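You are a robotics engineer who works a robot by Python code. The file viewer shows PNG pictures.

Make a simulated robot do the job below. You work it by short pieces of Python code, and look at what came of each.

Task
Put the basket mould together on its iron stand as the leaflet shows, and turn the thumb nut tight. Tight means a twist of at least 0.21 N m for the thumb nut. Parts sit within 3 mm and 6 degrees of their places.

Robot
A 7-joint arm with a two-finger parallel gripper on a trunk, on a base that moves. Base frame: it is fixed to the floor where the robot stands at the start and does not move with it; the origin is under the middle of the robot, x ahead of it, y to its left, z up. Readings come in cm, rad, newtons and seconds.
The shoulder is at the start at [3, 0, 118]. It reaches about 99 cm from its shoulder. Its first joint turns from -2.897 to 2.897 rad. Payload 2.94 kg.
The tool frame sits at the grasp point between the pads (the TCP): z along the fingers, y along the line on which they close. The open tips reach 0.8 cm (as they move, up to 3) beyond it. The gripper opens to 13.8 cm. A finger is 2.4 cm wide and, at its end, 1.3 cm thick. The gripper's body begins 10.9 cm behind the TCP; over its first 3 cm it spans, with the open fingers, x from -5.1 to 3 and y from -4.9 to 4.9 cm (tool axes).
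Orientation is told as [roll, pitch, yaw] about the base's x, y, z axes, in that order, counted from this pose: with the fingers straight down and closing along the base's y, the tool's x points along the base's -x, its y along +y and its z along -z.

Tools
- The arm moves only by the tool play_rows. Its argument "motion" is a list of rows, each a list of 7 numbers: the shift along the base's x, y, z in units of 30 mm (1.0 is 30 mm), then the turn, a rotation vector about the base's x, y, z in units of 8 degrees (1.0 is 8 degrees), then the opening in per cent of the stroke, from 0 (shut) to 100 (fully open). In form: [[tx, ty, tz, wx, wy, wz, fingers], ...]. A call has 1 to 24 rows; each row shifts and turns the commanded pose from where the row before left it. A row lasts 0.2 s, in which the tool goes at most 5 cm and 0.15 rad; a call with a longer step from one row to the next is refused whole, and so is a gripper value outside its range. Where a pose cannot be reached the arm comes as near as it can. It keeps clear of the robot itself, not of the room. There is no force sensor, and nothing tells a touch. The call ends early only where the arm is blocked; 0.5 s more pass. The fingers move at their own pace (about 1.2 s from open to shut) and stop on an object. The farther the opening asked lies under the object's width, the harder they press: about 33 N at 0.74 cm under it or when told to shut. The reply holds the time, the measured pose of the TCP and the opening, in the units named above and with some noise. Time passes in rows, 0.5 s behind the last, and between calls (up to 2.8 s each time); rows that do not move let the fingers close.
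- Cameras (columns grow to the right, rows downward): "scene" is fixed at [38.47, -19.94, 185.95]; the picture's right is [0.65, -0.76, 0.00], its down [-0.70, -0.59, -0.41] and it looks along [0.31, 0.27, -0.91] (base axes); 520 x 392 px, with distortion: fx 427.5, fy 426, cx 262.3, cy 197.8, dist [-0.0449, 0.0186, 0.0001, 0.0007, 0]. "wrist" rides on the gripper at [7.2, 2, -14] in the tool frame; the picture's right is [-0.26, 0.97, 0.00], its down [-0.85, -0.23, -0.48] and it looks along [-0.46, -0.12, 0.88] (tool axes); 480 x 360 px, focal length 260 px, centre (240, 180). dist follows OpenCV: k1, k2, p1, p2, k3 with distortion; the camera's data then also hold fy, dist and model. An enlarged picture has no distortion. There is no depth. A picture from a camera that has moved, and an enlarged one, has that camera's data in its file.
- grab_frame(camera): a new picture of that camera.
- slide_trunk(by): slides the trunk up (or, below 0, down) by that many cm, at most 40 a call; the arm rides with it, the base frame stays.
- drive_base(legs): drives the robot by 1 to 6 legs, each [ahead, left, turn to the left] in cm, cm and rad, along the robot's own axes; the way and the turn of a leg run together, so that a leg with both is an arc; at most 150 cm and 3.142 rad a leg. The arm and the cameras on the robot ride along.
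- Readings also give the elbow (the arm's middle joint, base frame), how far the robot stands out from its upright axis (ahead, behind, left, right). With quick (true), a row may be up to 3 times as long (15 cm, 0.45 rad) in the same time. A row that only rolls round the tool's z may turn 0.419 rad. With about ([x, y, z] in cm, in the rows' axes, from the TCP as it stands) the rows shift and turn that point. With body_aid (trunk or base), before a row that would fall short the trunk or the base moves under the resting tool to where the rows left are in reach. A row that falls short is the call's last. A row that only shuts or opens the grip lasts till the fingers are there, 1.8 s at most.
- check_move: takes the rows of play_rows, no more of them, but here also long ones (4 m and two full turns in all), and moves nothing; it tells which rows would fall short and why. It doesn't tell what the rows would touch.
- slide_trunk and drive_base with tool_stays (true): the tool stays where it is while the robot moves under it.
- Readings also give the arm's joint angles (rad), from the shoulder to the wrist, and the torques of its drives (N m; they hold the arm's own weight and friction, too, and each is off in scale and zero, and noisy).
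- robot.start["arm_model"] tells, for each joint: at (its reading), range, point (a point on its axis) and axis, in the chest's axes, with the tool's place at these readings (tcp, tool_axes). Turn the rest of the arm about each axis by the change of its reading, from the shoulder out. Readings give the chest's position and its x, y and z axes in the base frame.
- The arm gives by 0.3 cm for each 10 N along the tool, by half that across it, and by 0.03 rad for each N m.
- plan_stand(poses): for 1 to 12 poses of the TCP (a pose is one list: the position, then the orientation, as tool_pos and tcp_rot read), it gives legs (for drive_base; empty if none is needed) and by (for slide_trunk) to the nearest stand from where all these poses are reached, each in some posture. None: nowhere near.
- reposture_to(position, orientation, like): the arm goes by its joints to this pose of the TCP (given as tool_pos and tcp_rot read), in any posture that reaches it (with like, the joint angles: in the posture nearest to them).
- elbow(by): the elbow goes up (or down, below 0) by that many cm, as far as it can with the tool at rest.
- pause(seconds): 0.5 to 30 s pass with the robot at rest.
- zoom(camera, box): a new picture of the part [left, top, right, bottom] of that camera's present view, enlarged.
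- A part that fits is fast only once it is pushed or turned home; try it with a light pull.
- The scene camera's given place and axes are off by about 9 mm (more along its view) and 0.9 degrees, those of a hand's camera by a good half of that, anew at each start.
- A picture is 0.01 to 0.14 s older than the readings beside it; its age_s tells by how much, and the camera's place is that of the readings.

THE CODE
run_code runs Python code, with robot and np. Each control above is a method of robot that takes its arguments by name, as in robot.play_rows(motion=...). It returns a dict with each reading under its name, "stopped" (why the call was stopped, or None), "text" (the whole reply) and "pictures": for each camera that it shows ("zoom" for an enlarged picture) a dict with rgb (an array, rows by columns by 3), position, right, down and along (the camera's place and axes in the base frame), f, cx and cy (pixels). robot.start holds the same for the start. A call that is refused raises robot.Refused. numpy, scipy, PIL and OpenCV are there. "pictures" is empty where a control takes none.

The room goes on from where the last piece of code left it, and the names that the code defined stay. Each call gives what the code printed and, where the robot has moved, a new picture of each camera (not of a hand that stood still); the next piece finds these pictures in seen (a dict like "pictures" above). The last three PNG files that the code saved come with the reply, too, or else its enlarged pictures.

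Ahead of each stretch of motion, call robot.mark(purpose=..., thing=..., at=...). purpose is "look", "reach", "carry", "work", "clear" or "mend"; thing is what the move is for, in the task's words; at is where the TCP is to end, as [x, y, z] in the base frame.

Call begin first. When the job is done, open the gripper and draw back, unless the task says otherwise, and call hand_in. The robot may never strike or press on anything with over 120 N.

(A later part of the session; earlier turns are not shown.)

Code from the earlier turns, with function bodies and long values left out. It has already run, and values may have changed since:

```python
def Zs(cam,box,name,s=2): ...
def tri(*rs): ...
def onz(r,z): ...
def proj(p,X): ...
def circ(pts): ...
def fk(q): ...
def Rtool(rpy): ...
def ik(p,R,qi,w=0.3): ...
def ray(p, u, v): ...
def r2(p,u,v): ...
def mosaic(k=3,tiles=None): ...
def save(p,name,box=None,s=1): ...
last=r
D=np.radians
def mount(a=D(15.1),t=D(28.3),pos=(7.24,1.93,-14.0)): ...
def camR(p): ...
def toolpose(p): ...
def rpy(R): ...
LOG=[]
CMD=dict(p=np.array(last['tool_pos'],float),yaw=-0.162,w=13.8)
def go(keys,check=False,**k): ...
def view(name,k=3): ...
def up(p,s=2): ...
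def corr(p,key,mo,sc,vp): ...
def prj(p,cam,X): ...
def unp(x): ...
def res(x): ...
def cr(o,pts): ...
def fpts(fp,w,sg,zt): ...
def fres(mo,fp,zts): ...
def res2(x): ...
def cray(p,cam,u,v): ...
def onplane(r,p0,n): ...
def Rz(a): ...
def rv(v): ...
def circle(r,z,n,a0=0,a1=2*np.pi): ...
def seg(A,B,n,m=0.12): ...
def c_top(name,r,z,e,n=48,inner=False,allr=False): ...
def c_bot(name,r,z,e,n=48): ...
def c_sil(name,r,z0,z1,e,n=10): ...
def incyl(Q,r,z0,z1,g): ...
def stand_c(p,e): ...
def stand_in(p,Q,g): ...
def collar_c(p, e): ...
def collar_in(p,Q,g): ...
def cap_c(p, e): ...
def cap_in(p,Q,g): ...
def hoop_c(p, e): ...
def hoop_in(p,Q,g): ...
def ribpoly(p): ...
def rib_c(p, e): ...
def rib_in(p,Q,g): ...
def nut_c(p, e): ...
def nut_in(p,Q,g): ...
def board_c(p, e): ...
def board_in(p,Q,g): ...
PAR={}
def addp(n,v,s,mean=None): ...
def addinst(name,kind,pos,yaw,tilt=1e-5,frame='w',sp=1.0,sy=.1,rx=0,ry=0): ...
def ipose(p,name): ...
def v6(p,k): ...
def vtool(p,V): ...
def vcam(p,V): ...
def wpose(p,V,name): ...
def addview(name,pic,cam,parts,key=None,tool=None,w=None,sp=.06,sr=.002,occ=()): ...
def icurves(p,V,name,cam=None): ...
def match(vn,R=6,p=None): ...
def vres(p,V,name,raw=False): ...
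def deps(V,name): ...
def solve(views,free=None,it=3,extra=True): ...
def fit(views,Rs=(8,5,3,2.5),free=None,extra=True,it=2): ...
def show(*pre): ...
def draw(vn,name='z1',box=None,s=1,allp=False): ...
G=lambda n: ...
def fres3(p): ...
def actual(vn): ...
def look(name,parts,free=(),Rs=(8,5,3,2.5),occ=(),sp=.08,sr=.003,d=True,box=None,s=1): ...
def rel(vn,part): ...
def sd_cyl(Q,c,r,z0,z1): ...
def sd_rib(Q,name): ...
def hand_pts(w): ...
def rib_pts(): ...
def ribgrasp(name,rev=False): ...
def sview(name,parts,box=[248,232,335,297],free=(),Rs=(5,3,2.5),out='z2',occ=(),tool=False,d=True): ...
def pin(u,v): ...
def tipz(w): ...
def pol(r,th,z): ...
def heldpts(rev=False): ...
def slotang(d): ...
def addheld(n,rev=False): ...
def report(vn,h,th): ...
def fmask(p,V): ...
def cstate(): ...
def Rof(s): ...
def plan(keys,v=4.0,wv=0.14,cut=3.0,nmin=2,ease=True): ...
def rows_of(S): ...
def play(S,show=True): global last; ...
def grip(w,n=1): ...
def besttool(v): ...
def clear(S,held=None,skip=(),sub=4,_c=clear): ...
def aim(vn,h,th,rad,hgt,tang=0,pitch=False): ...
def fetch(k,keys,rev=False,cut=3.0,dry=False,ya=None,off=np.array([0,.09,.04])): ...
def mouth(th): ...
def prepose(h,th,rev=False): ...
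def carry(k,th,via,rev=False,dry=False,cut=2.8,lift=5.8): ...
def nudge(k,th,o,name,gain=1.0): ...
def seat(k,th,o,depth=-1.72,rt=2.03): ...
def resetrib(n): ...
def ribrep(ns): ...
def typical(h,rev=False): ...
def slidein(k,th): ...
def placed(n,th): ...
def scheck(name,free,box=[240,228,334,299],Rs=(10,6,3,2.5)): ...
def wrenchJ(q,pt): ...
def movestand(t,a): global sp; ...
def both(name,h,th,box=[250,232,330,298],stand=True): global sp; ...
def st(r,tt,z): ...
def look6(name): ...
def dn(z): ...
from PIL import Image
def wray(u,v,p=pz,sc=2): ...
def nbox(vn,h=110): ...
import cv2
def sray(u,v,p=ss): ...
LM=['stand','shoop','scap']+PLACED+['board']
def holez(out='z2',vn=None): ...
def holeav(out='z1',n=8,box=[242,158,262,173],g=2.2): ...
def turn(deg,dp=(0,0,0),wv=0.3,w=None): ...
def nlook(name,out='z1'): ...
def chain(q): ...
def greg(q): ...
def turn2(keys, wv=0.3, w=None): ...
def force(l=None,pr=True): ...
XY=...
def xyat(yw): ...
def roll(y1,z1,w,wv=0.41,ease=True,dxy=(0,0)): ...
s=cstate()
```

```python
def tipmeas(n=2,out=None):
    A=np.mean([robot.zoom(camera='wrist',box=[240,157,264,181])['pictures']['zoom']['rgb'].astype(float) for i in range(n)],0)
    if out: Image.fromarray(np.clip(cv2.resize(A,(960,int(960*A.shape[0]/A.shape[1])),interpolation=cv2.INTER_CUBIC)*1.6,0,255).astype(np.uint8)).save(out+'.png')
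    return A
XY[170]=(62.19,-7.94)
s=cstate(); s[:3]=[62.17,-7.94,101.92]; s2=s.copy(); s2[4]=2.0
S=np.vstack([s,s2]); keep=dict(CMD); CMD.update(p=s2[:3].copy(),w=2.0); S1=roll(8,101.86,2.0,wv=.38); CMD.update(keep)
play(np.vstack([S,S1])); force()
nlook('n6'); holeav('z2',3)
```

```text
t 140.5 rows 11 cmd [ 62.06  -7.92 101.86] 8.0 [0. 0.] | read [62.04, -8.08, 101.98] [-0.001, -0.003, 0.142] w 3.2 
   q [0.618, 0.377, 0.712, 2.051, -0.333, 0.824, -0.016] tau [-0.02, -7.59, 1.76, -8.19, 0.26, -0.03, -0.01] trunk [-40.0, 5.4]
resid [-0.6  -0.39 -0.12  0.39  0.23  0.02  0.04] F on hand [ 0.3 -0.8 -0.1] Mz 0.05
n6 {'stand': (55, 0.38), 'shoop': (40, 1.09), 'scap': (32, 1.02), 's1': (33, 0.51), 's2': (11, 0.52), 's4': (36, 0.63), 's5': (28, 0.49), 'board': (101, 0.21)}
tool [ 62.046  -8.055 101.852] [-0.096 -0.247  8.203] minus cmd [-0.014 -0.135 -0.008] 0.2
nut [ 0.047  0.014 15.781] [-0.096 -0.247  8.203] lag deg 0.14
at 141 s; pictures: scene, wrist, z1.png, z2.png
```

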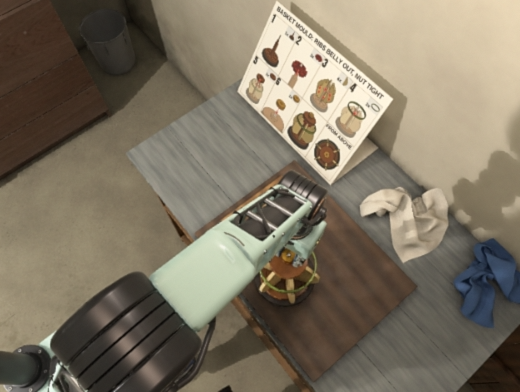

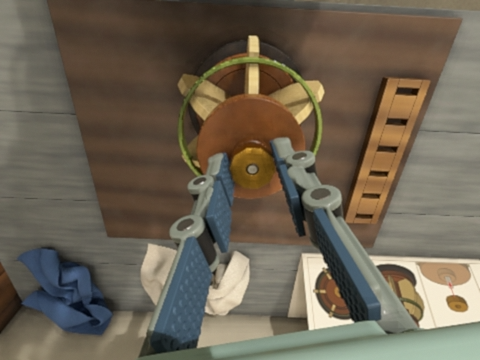

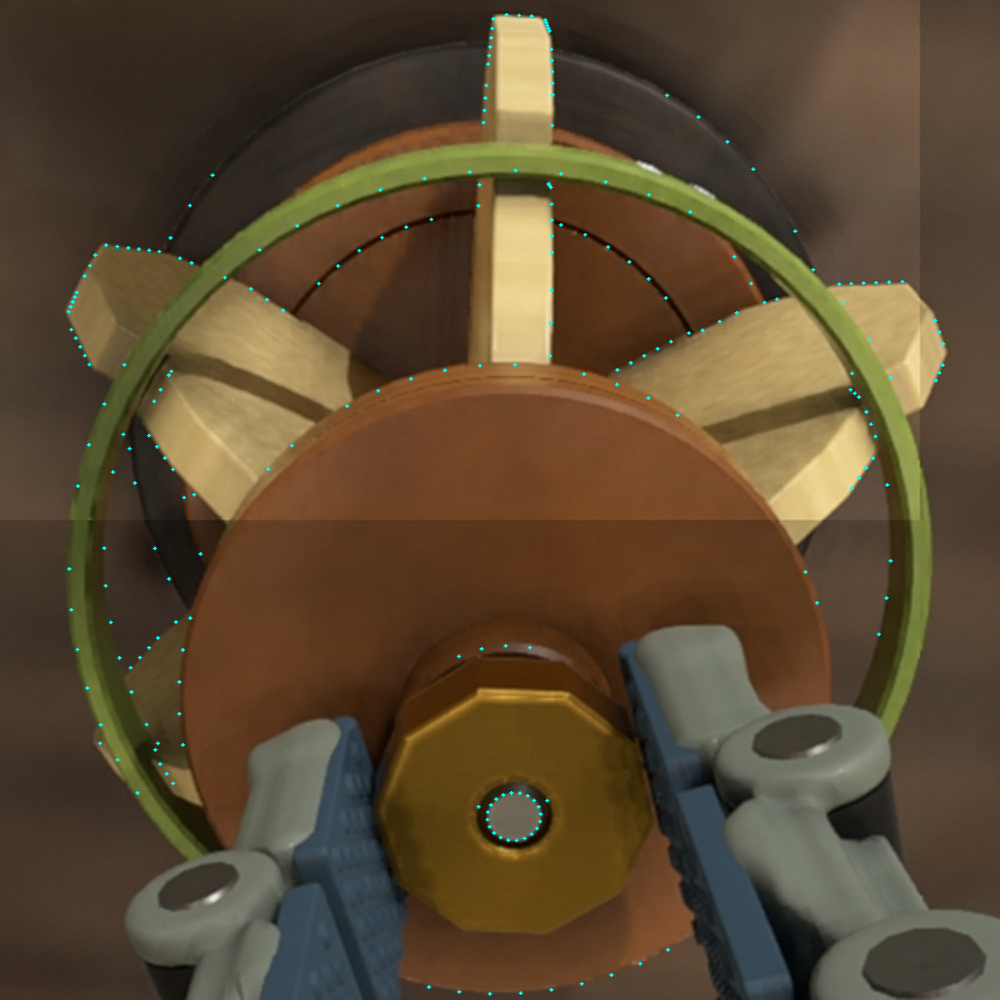

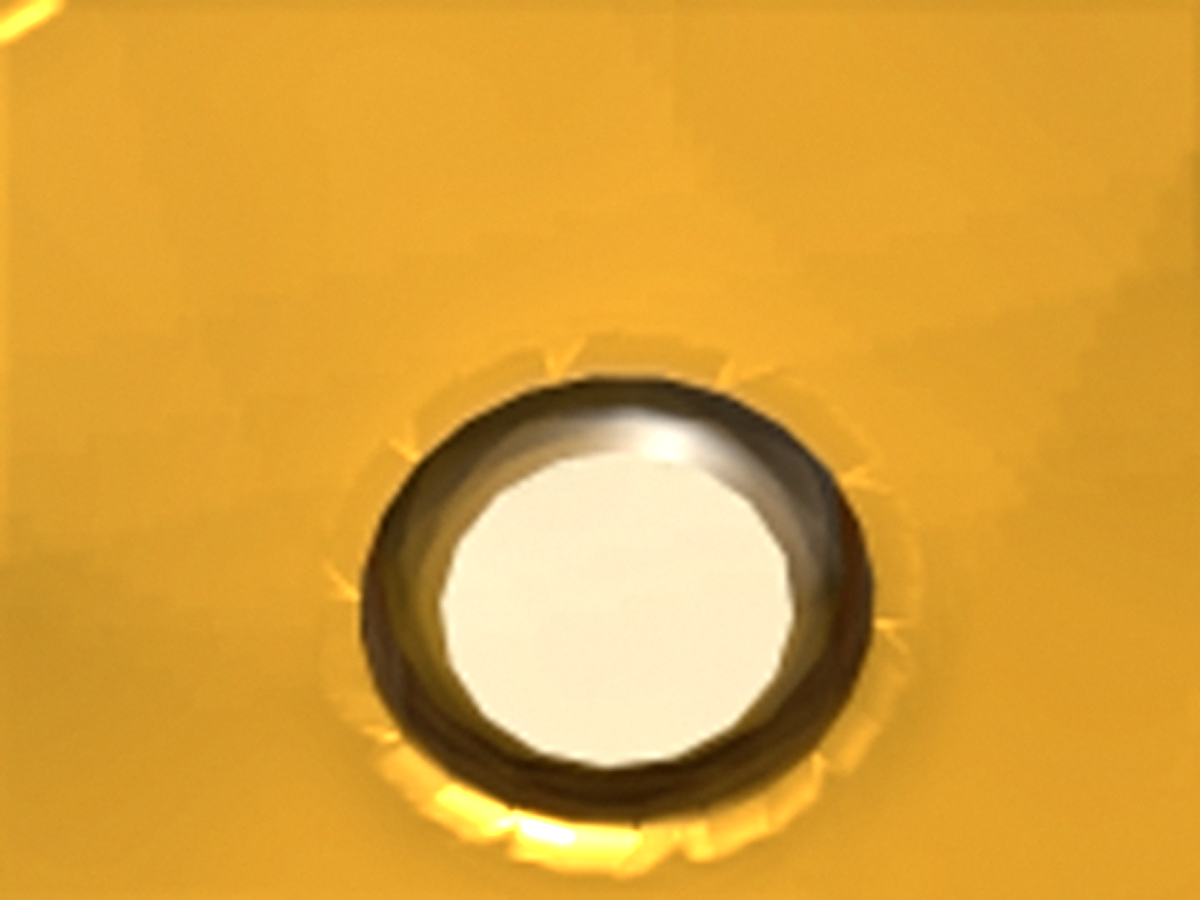

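```python
def tipc(A):
    # centroid of the stud's flat tip and of the nut's corners in the zoomed picture
    g=A.min(2); H,W=g.shape; m=np.zeros((H+2,W+2),np.uint8); g8=cv2.GaussianBlur(g.astype(np.float32),(0,0),1.5)
    yy,xx=np.mgrid[:H,:W]; c=np.array([W/2,H/2]); seed=g8[int(H*.52),W//2]
    b=(g8>seed*.62).astype(np.uint8); b=cv2.morphologyEx(b,cv2.MORPH_OPEN,np.ones((41,41),np.uint8)*cv2.getStructuringElement(cv2.MORPH_ELLIPSE,(41,41)))
    n,lab=cv2.connectedComponents(b); k=lab==lab[int(H*.52),W//2]
    cnt=max(cv2.findContours(k.astype(np.uint8),cv2.RETR_EXTERNAL,cv2.CHAIN_APPROX_NONE)[0],key=len)
    e=cv2.fitEllipse(cnt); return np.round(e[0],1),np.round(e[1],1),A.shape
T6=tipmeas(); print(tipc(T6))
play(roll(-154,101.78,2.0,wv=.38)); force()
nlook('n7'); T7=tipmeas(); print(tipc(T7)); holeav('z2',3)
```

```text
(array([247.2, 182.3]), array([122.4, 133. ]), (360, 480, 3))
t 142.7 rows 9 cmd [ 62.15  -7.88 101.78] -154.0 [0. 0.] | read [62.2, -7.95, 101.84] [-0.001, -0.003, -2.686] w 3.2 
   q [0.133, 0.309, 0.145, 2.046, -0.065, 0.794, 2.574] tau [-0.31, -7.68, 0.44, -7.66, 0.31, 0.43, 0.01] trunk [-40.0, 5.4]
resid [-0.89  0.53  0.21  1.36  0.27  0.47  0.06] F on hand [ 1.5 -1.3  1. ] Mz 0.05
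n7 {'stand': (62, 1.08), 'shoop': (43, 0.57), 'scap': (35, 0.75), 's2': (26, 0.74), 's3': (34, 0.61), 's5': (29, 0.52), 's6': (34, 0.36), 'board': (51, 0.4)}
tool [ 61.944  -8.05  101.75 ] [  -0.029   -0.168 -153.955] minus cmd [-0.206 -0.17  -0.03 ] 0.04
nut [-0.118 -0.02  15.678] [  -0.029   -0.168 -153.955] lag deg 0.1
(array([247.3, 188.7]), array([125.7, 128.4]), (360, 480, 3))
at 143 s; pictures: scene, wrist, z1.png, z2.png
```

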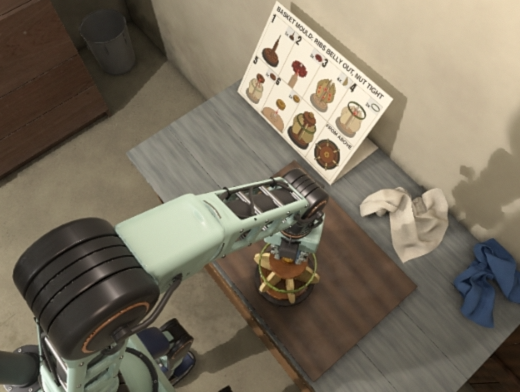

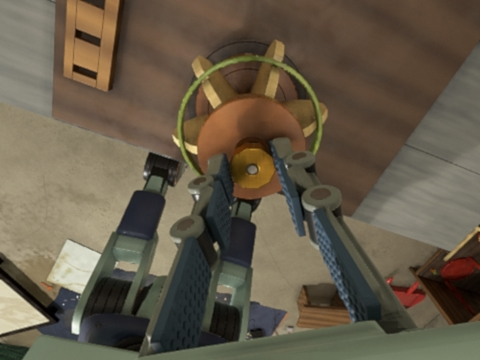

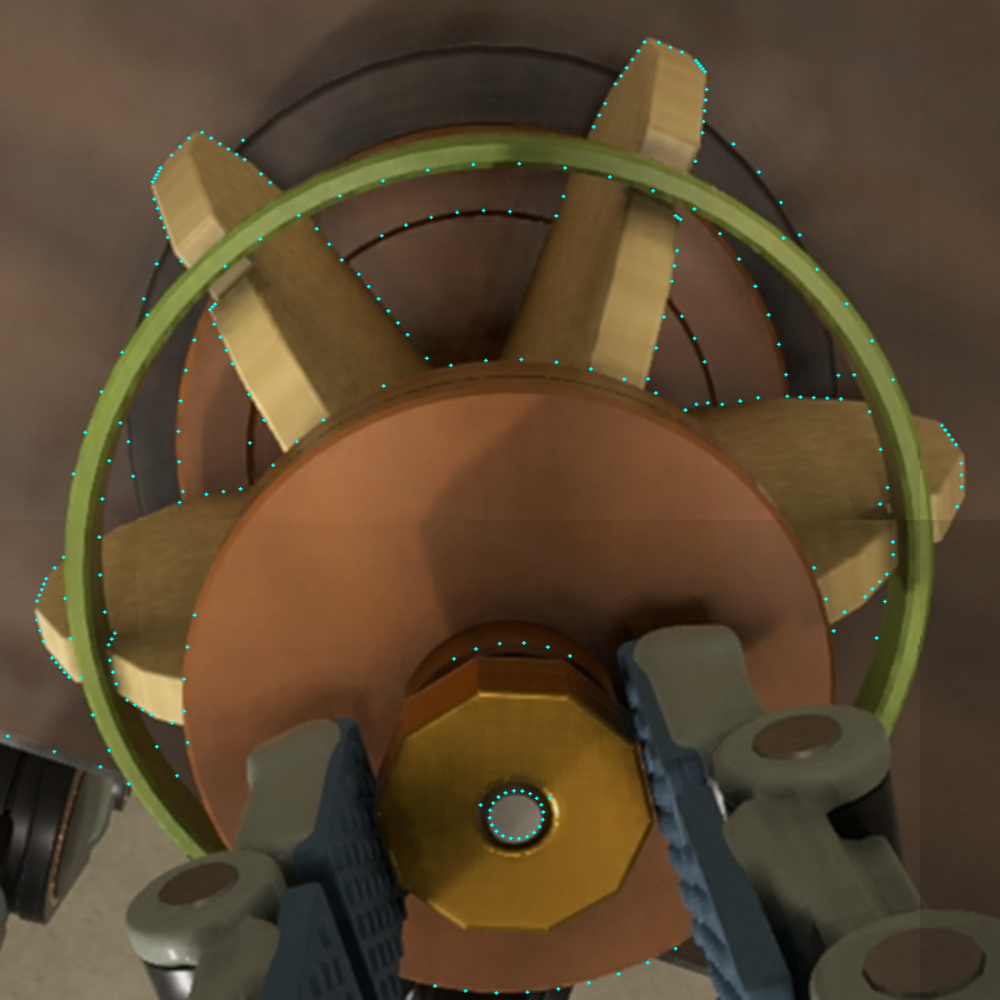

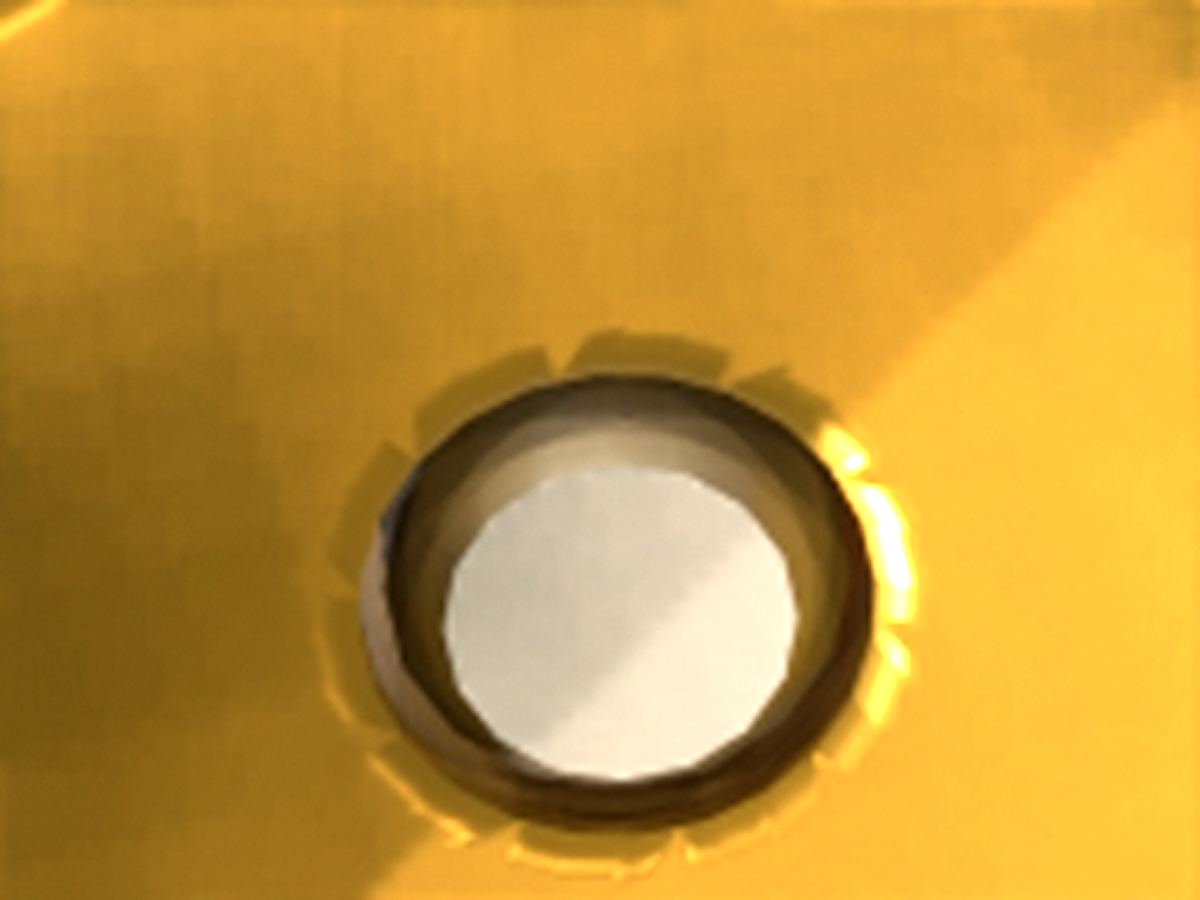

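```python
def stroke_back(z,y1=170):
    s=cstate(); s[4]=4.4; keep=dict(CMD); CMD.update(w=4.4); Sb=roll(y1,z,4.4); CMD.update(keep)
    c=Sb[-1].copy(); c[4]=2.0
    return np.vstack([s,Sb,c])
XY[170]=(62.17,-7.94)
play(stroke_back(101.79)); force(); print(tipc(tipmeas()))
holeav('z1',3)
F,M=force(pr=False)
if np.linalg.norm(F[:2])<5:
    play(roll(-154,101.66,2.0,wv=.38)); force(); print(tipc(tipmeas())); holeav('z2',3)
b=robot.zoom(camera='scene',box=[298,104,322,122])['pictures']['zoom']
Image.fromarray(b['rgb']).resize((1200,900),Image.LANCZOS).save('z3.png')
```

```text
t 147.5 rows 17 cmd [ 62.17  -7.94 101.79] 170.0 [0. 0.] | read [62.17, -7.97, 101.79] [0.002, 0.0, 2.976] w 3.2 
   q [1.021, 0.745, 1.332, 2.047, -0.853, 1.072, -2.405] tau [0.51, -7.62, 5.64, -7.89, 0.0, 0.01, -0.03] trunk [-40.0, 5.4]
resid [-0.07 -0.54  0.07 -0.56 -0.05  0.04  0.02] F on hand [-0.1  0.3 -1.4] Mz 0.02
(array([245.4, 191.2]), array([117.9, 130.6]), (360, 480, 3))
t 151.1 rows 16 cmd [ 62.15  -7.88 101.66] -154.0 [0. 0.] | read [62.01, -8.02, 101.79] [0.003, -0.003, -2.688] w 3.2 
   q [0.115, 0.311, 0.126, 2.047, -0.058, 0.789, 2.569] tau [0.1, -8.12, 0.22, -9.51, 0.1, -0.03, 0.03] trunk [-40.0, 5.4]
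resid [-0.48  0.13  0.04 -0.51  0.06  0.01  0.08] F on hand [-0.2 -0.2 -0.5] Mz 0.06
(array([246.1, 189.2]), array([127.9, 156.1]), (360, 480, 3))
at 151 s; pictures: scene, wrist, z1.png, z2.png, z3.png
```

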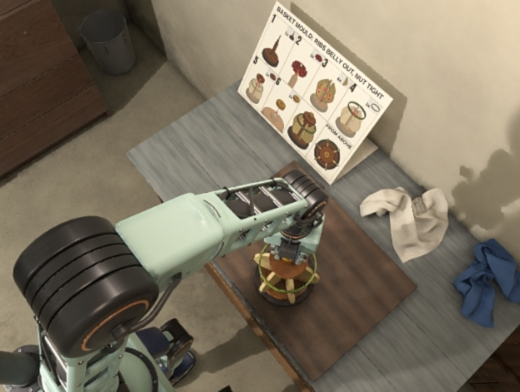

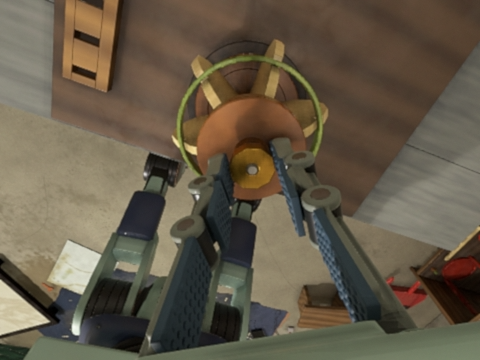

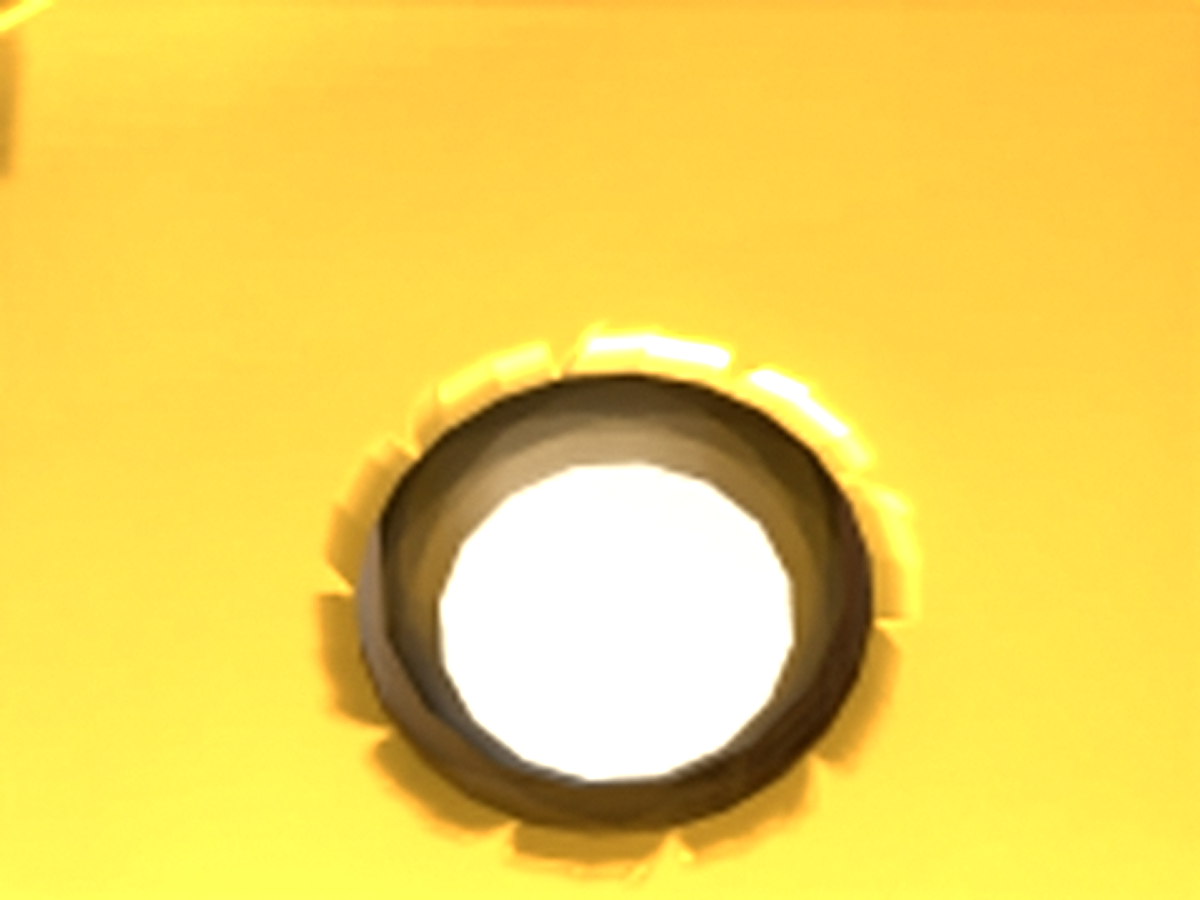

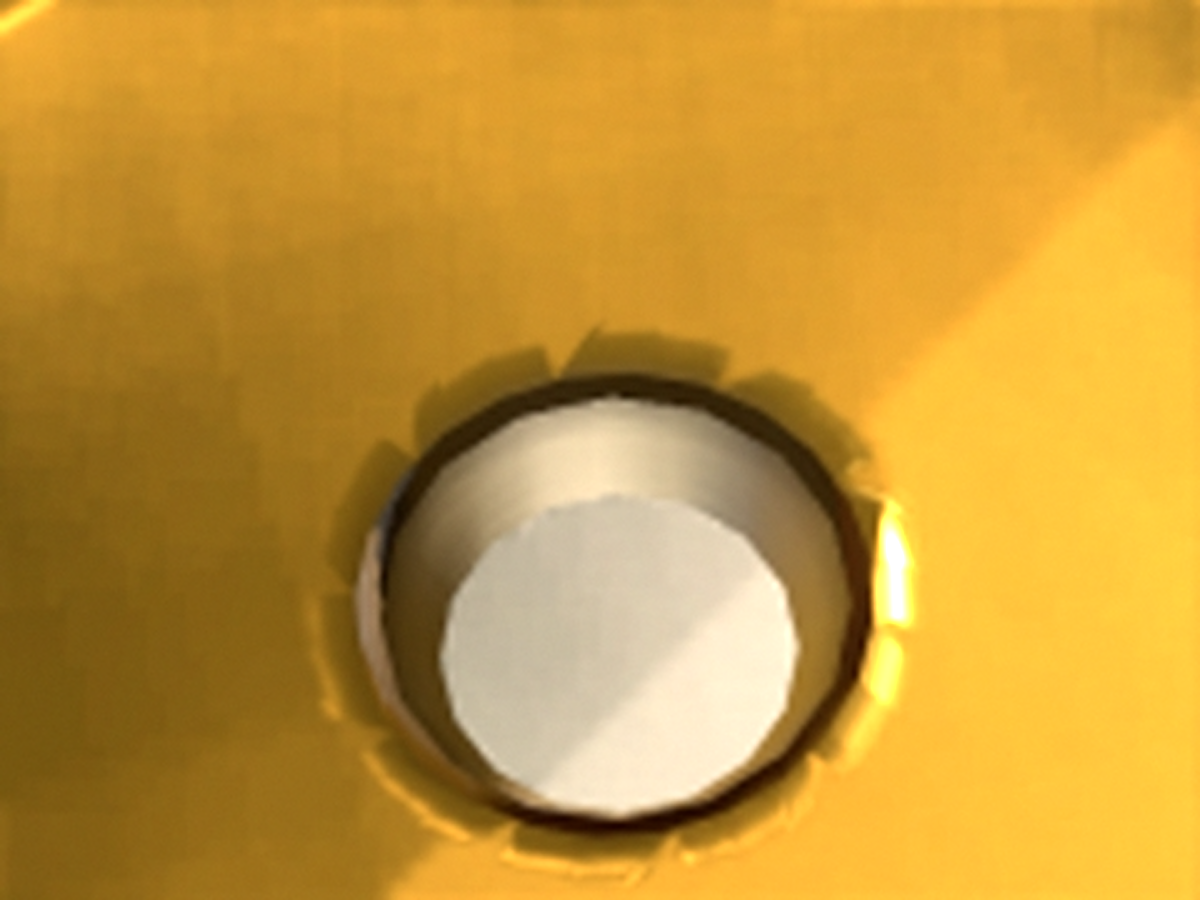

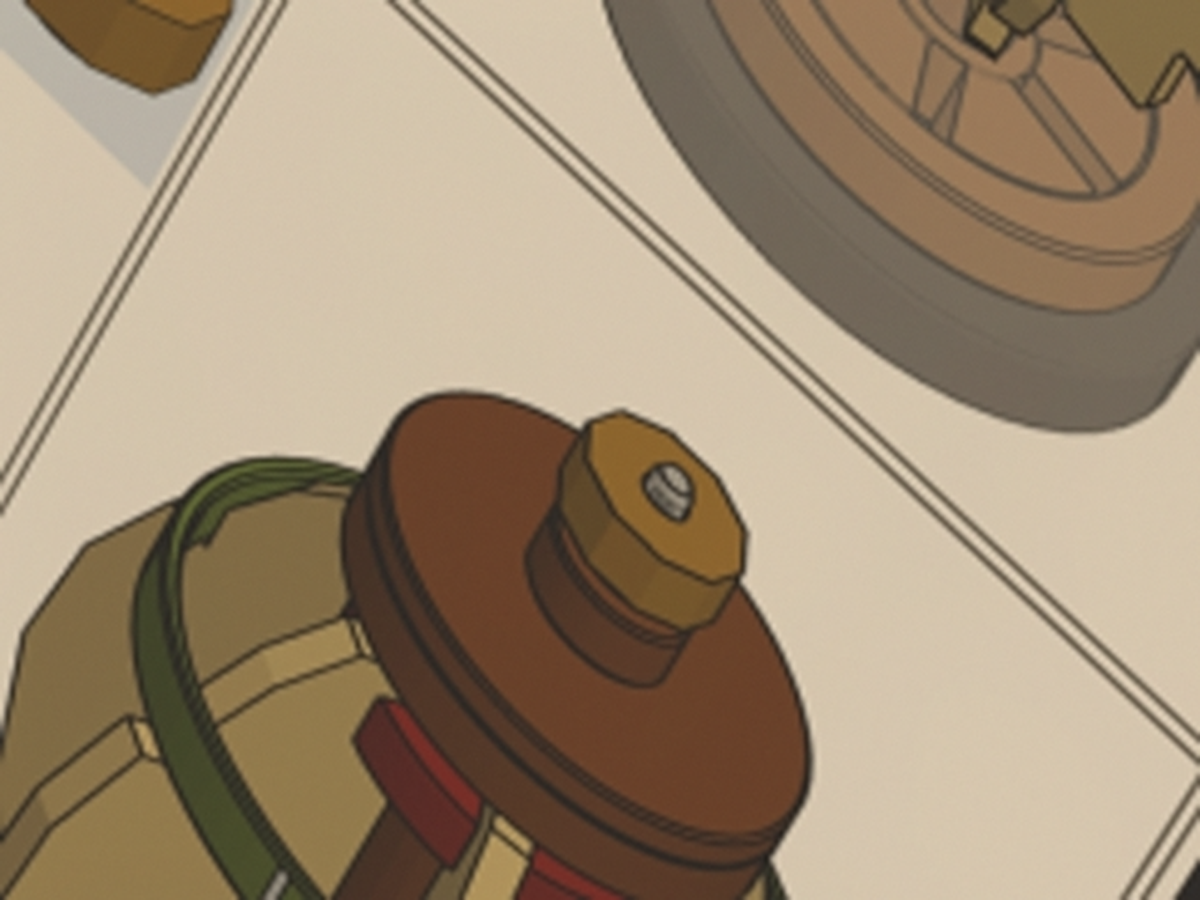

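```python
for i in range(4):
    r=robot.grab_frame(camera='wrist'); print({k:r[k] for k in r if k not in('pictures','text')})
r=robot.check_move(motion=[[0,0,0,0,0,0,2/13.8*100]]); print(r.keys(),r['text'])
nlook('n8')
```

```text
{'stopped': None, 'taken': ''}
{'stopped': None, 'taken': ''}
{'stopped': None, 'taken': ''}
{'stopped': None, 'taken': ''}
dict_keys(['stopped', 'text', 'every row is in reach', 'pictures']) every row is in reach
n8 {'stand': (62, 1.03), 'shoop': (44, 0.63), 'scap': (34, 0.85), 's2': (26, 0.72), 's3': (34, 0.62), 's5': (29, 0.5), 's6': (34, 0.36), 'board': (54, 0.42)}
tool [ 61.914  -8.063 101.575] [   0.009   -0.14  -154.134] minus cmd [-0.236 -0.183 -0.085] -0.13
nut [-0.147 -0.034 15.504] [   0.009   -0.14  -154.134] lag deg -0.01
at 151 s; pictures: scene, wrist, z1.png
```

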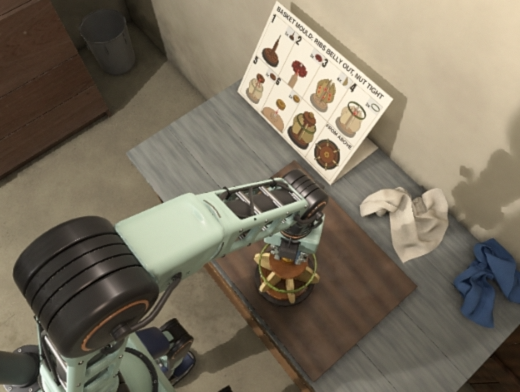

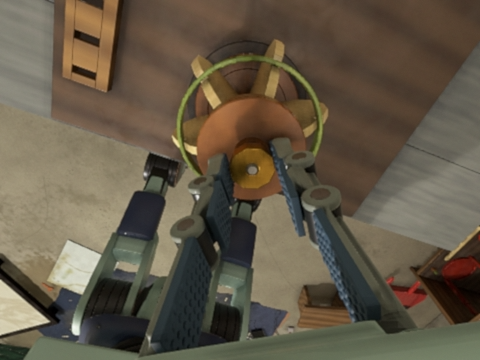

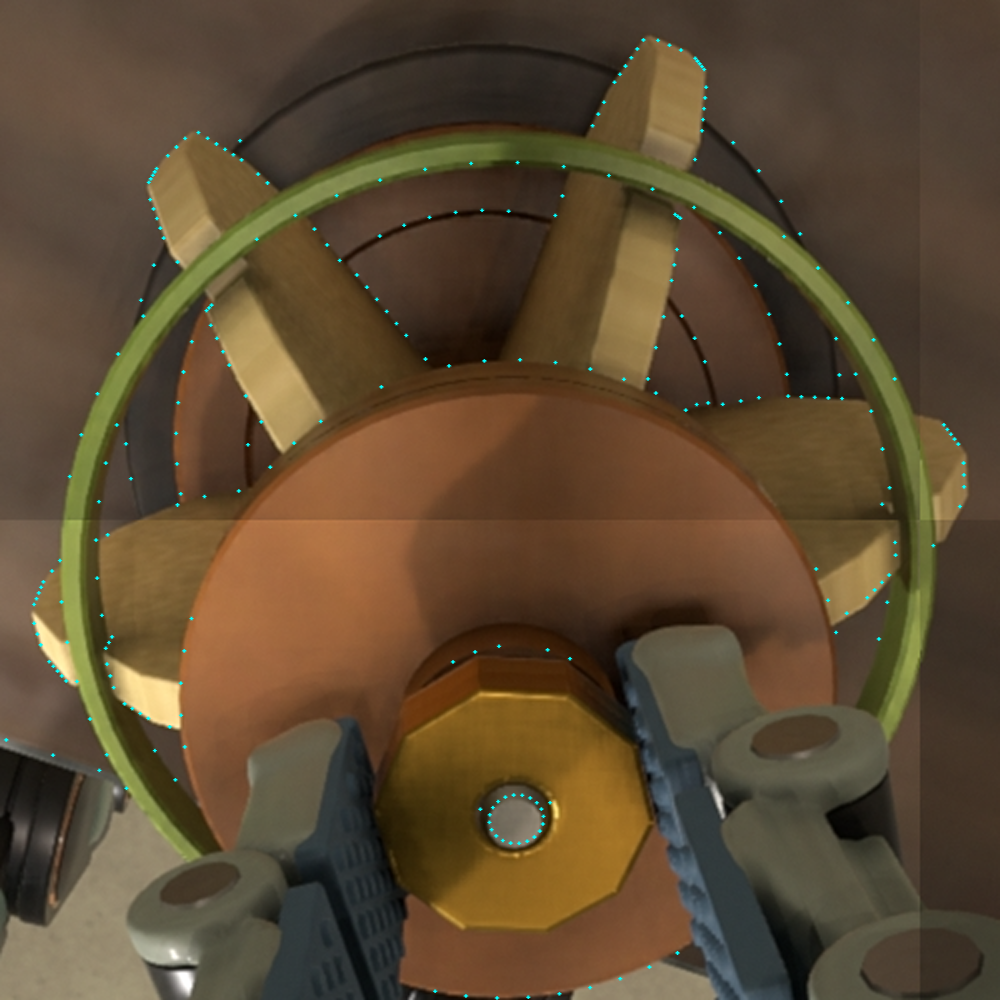

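```python
TQ=[]
def t7(l=None):
    l=l or LOG[-1]; return l['tau'][6]+0.05
def lag(l=None):
    l=l or LOG[-1]; return (np.degrees(l['rot'][2]-l['cmd'][3])+180)%360-180
def step(dy):
    y=np.degrees(CMD['yaw']); S=roll(y+dy,CMD['p'][2]+dy/360*.14,CMD['w'],wv=.4185,ease=False); play(S,show=False)
    F,M=force(pr=False); TQ.append((y+dy,t7(),lag())); print(round(y+dy,1),'tau7',round(t7(),2),'lag',round(lag(),2),'F',F.round(1),'w',LOG[-1]['w']); return t7()
play(stroke_back(101.67)); F,M=force()
assert np.linalg.norm(F[:2])<5
play(roll(37,101.62,2.0,wv=.38)); force(); print(t7(),lag())
if t7()<.16:
    for i in range(8):
        if step(-23.9)>.16: break
holeav('z2',3)
```

```text
t 155.6 rows 17 cmd [ 62.17  -7.94 101.67] 170.0 [0. 0.] | read [62.11, -8.01, 101.71] [0.003, 0.0, 2.972] w 3.2 
   q [1.014, 0.745, 1.323, 2.046, -0.85, 1.068, -2.407] tau [1.23, -7.44, 5.48, -6.88, -0.07, 0.0, -0.03] trunk [-40.0, 5.4]
resid [ 0.65 -0.32 -0.07  0.42 -0.12  0.03  0.02] F on hand [0.  0.5 0.2] Mz 0.01
t 157.6 rows 8 cmd [ 62.071  -7.947 101.62 ] 37.0 [0. 0.] | read [61.95, -7.99, 101.75] [0.002, -0.006, 0.642] w 3.2 
   q [0.7, 0.415, 0.813, 2.051, -0.401, 0.838, -0.459] tau [-0.62, -6.64, 2.55, -8.04, 0.32, -0.51, -0.01] trunk [-40.0, 5.4]
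resid [-1.2   0.57  0.2   0.4   0.29 -0.47  0.04] F on hand [-1.3 -1.5  2.8] Mz 0.03
0.04 -0.2161095526011536
13.1 tau7 0.05 lag -0.15 F [-1.1 -1.8  3. ] w 3.2
-10.8 tau7 0.07 lag 0.03 F [-0.5 -1.   1.3] w 3.2
-34.7 tau7 0.07 lag -0.31 F [ 0.6 -1.   2.3] w 3.2
-58.6 tau7 0.04 lag 0.1 F [ 0.3 -0.5  2. ] w 3.2
-82.5 tau7 0.01 lag 0.05 F [ 0.8 -0.7  1.4] w 3.2
-106.4 tau7 0.1 lag 0.12 F [0.5 0.2 2.1] w 3.2
-130.3 tau7 0.03 lag 0.07 F [ 0.3 -0.3  3.3] w 3.2
-154.2 tau7 0.08 lag 0.07 F [ 1.2 -1.5  3.3] w 3.2
at 162 s; pictures: scene, wrist, z2.png
```

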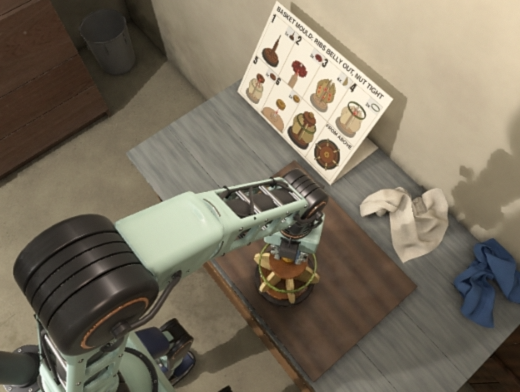

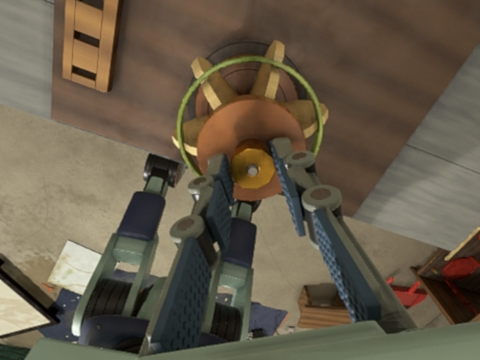

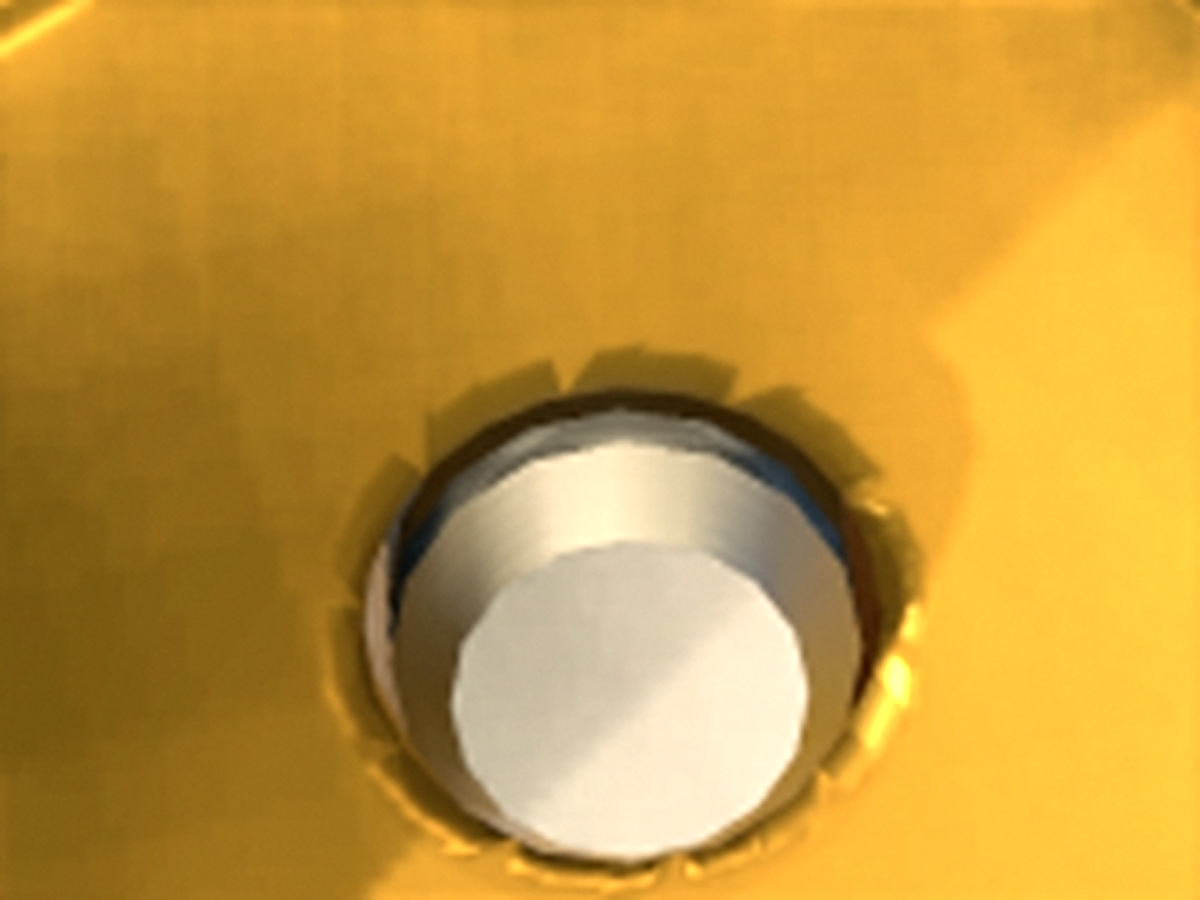

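```python
play(stroke_back(101.58,169.8)); F,M=force()
assert np.linalg.norm(F[:2])<5
for i in range(13):
    if step(-23.9)>.16: break
holeav('z2',3); nlook('n9')
```

```text
t 167.2 rows 17 cmd [ 62.17  -7.94 101.58] 169.8 [0. 0.] | read [62.16, -8.03, 101.45] [0.002, 0.002, 2.966] w 3.2 
   q [1.014, 0.749, 1.325, 2.049, -0.859, 1.066, -2.393] tau [0.48, -7.08, 5.69, -7.08, 0.11, -0.15, -0.04] trunk [-40.0, 5.4]
resid [-0.1   0.04  0.12  0.19  0.06 -0.12  0.01] F on hand [-0.2 -0.4  0.4] Mz 0.0
145.9 tau7 0.05 lag 0.09 F [-0.2 -0.2  0.1] w 3.2
122.0 tau7 0.02 lag 0.33 F [ 1.1 -1.8  2.5] w 3.2
98.1 tau7 0.06 lag -0.07 F [-0.3 -2.3  2. ] w 3.2
74.2 tau7 0.1 lag -0.29 F [-0.2 -2.5 -0.1] w 3.2
50.3 tau7 0.06 lag -0.11 F [-0.1 -2.8  0.2] w 3.2
26.4 tau7 -0.03 lag -0.16 F [-1.5 -1.4 -0.2] w 3.2
2.5 tau7 0.11 lag 0.08 F [-1.7 -1.4 -2.1] w 3.2
-21.4 tau7 0.04 lag 0.03 F [-1.6 -1.4 -1.4] w 3.2
-45.3 tau7 0.05 lag -0.02 F [ 0.  -0.5 -1.2] w 3.2
-69.2 tau7 0.05 lag 0.27 F [ 0.3  0.1 -1.4] w 3.2
-93.1 tau7 0.02 lag 0.22 F [ 0.2 -0.3  0.8] w 3.2
-117.0 tau7 0.03 lag 0.23 F [ 0.2 -0.1  0.4] w 3.2
-140.9 tau7 0.08 lag 0.07 F [ 1.9 -1.6 -0.2] w 3.2
n9 {'stand': (65, 0.54), 'shoop': (47, 0.58), 'scap': (24, 0.85), 's2': (23, 0.65), 's3': (37, 0.42), 's5': (32, 0.42), 's6': (35, 0.25), 'board': (44, 0.4)}
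tool [ 61.979  -8.051 101.384] [   0.004    0.056 -140.909] minus cmd [-0.158 -0.171 -0.075] -0.01
nut [-0.07  -0.023 15.312] [   0.004    0.056 -140.909] lag deg 0.07
at 176 s; pictures: scene, wrist, z2.png, z1.png
```

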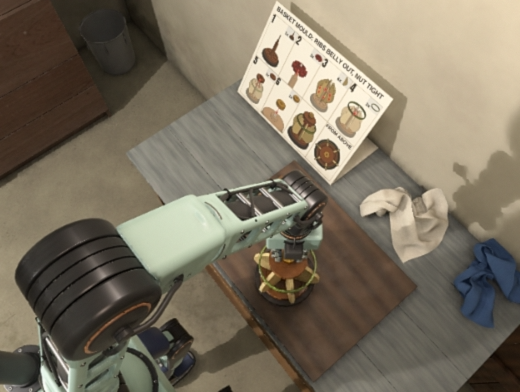

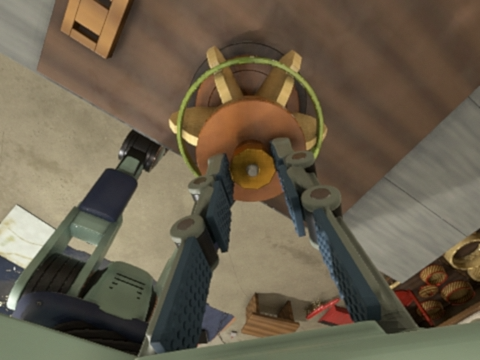

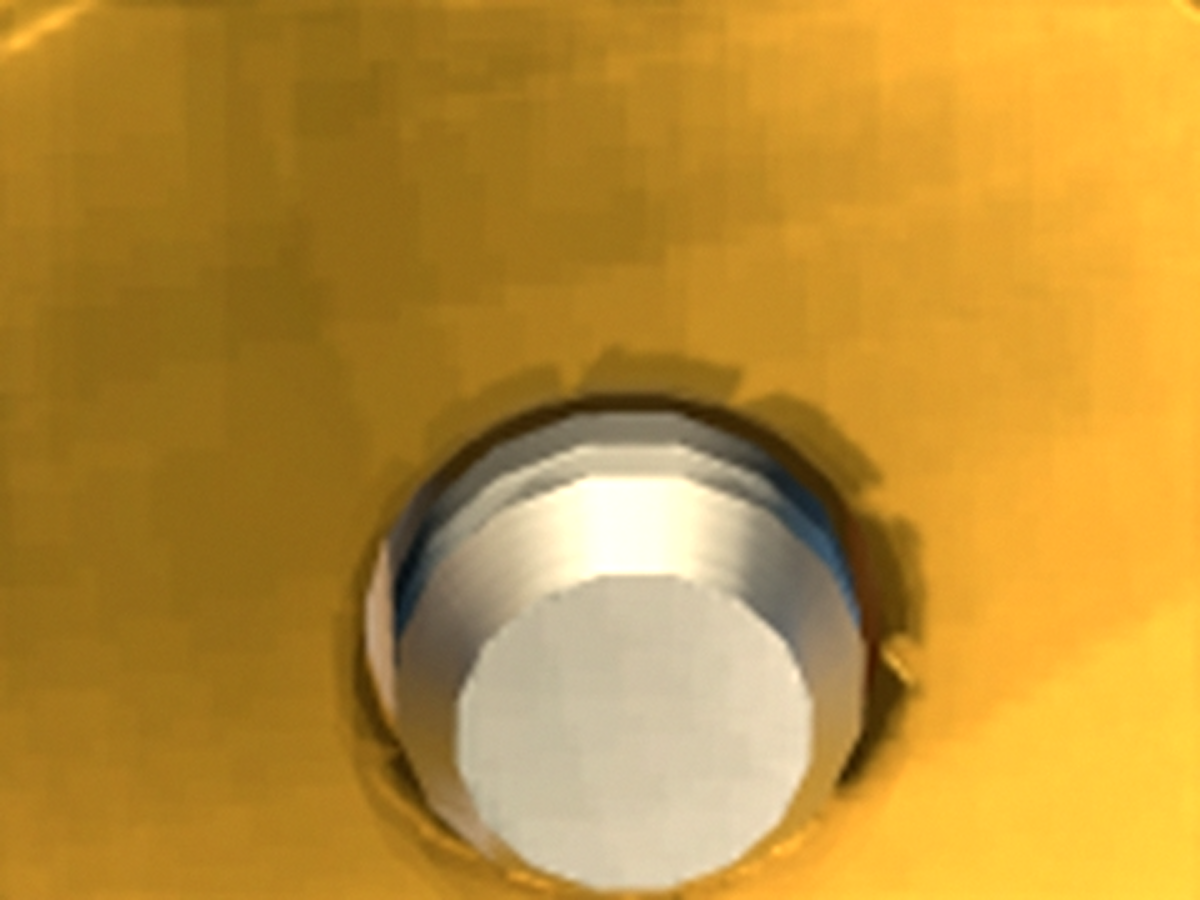

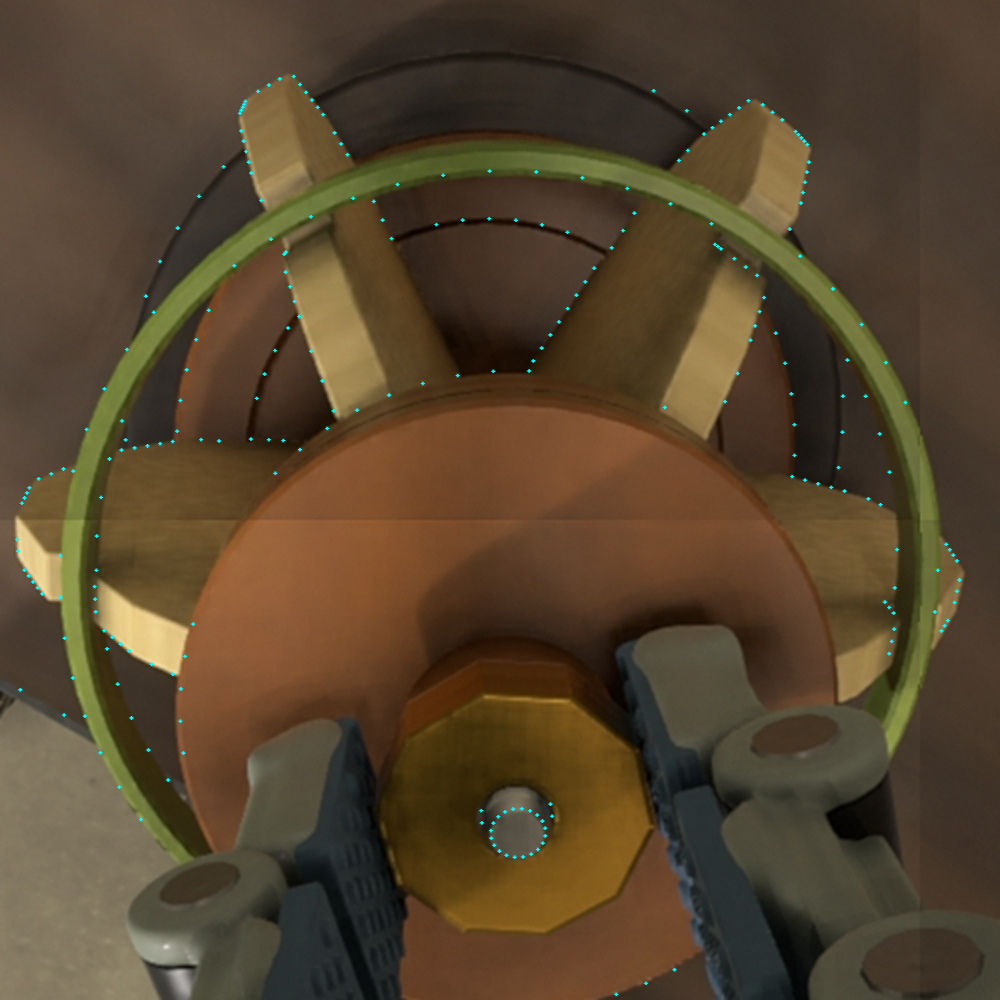

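```python
if step(-23.9)<=.16:
    play(stroke_back(101.46,np.degrees(CMD['yaw'])+252)); F,M=force()
    assert np.linalg.norm(F[:2])<5
    for i in range(10):
        if step(-23.9)>.16: break
holeav('z2',3,box=[242,160,262,175]); nlook('n10')
```

```text
-164.8 tau7 0.1 lag 0.07 F [ 2.  -1.1  3.3] w 3.2
t 180.1 rows 14 cmd [ 62.108  -7.975 101.46 ] 87.2 [0. 0.] | read [62.11, -7.94, 101.45] [0.001, -0.002, 1.524] w 3.2 
   q [0.845, 0.511, 1.016, 2.049, -0.562, 0.888, -1.199] tau [1.0, -7.12, 3.19, -8.02, 0.09, -0.03, -0.02] trunk [-40.0, 5.4]
resid [ 0.42  0.   -0.25  0.11  0.05  0.01  0.03] F on hand [0.1 0.1 0.4] Mz 0.05
63.3 tau7 0.13 lag 0.24 F [ 1.2 -1.4  0. ] w 3.2
39.4 tau7 0.06 lag 0.31 F [ 0.4 -0.1 -0.5] w 3.2
15.5 tau7 0.18 lag 0.31 F [ 1.5 -1.   0.1] w 3.2
n10 {'stand': (60, 0.53), 'shoop': (43, 0.64), 'scap': (14, 1.18), 's1': (27, 0.32), 's2': (22, 0.88), 's4': (36, 0.56), 's5': (33, 0.48), 'board': (90, 0.6)}
tool [ 62.062  -8.061 101.301] [-0.023 -0.038 16.113] minus cmd [-0.    -0.134 -0.131] 0.61
nut [ 0.054  0.014 15.229] [-0.023 -0.038 16.113] lag deg 0.31
at 182 s; pictures: scene, wrist, z2.png, z1.png
```

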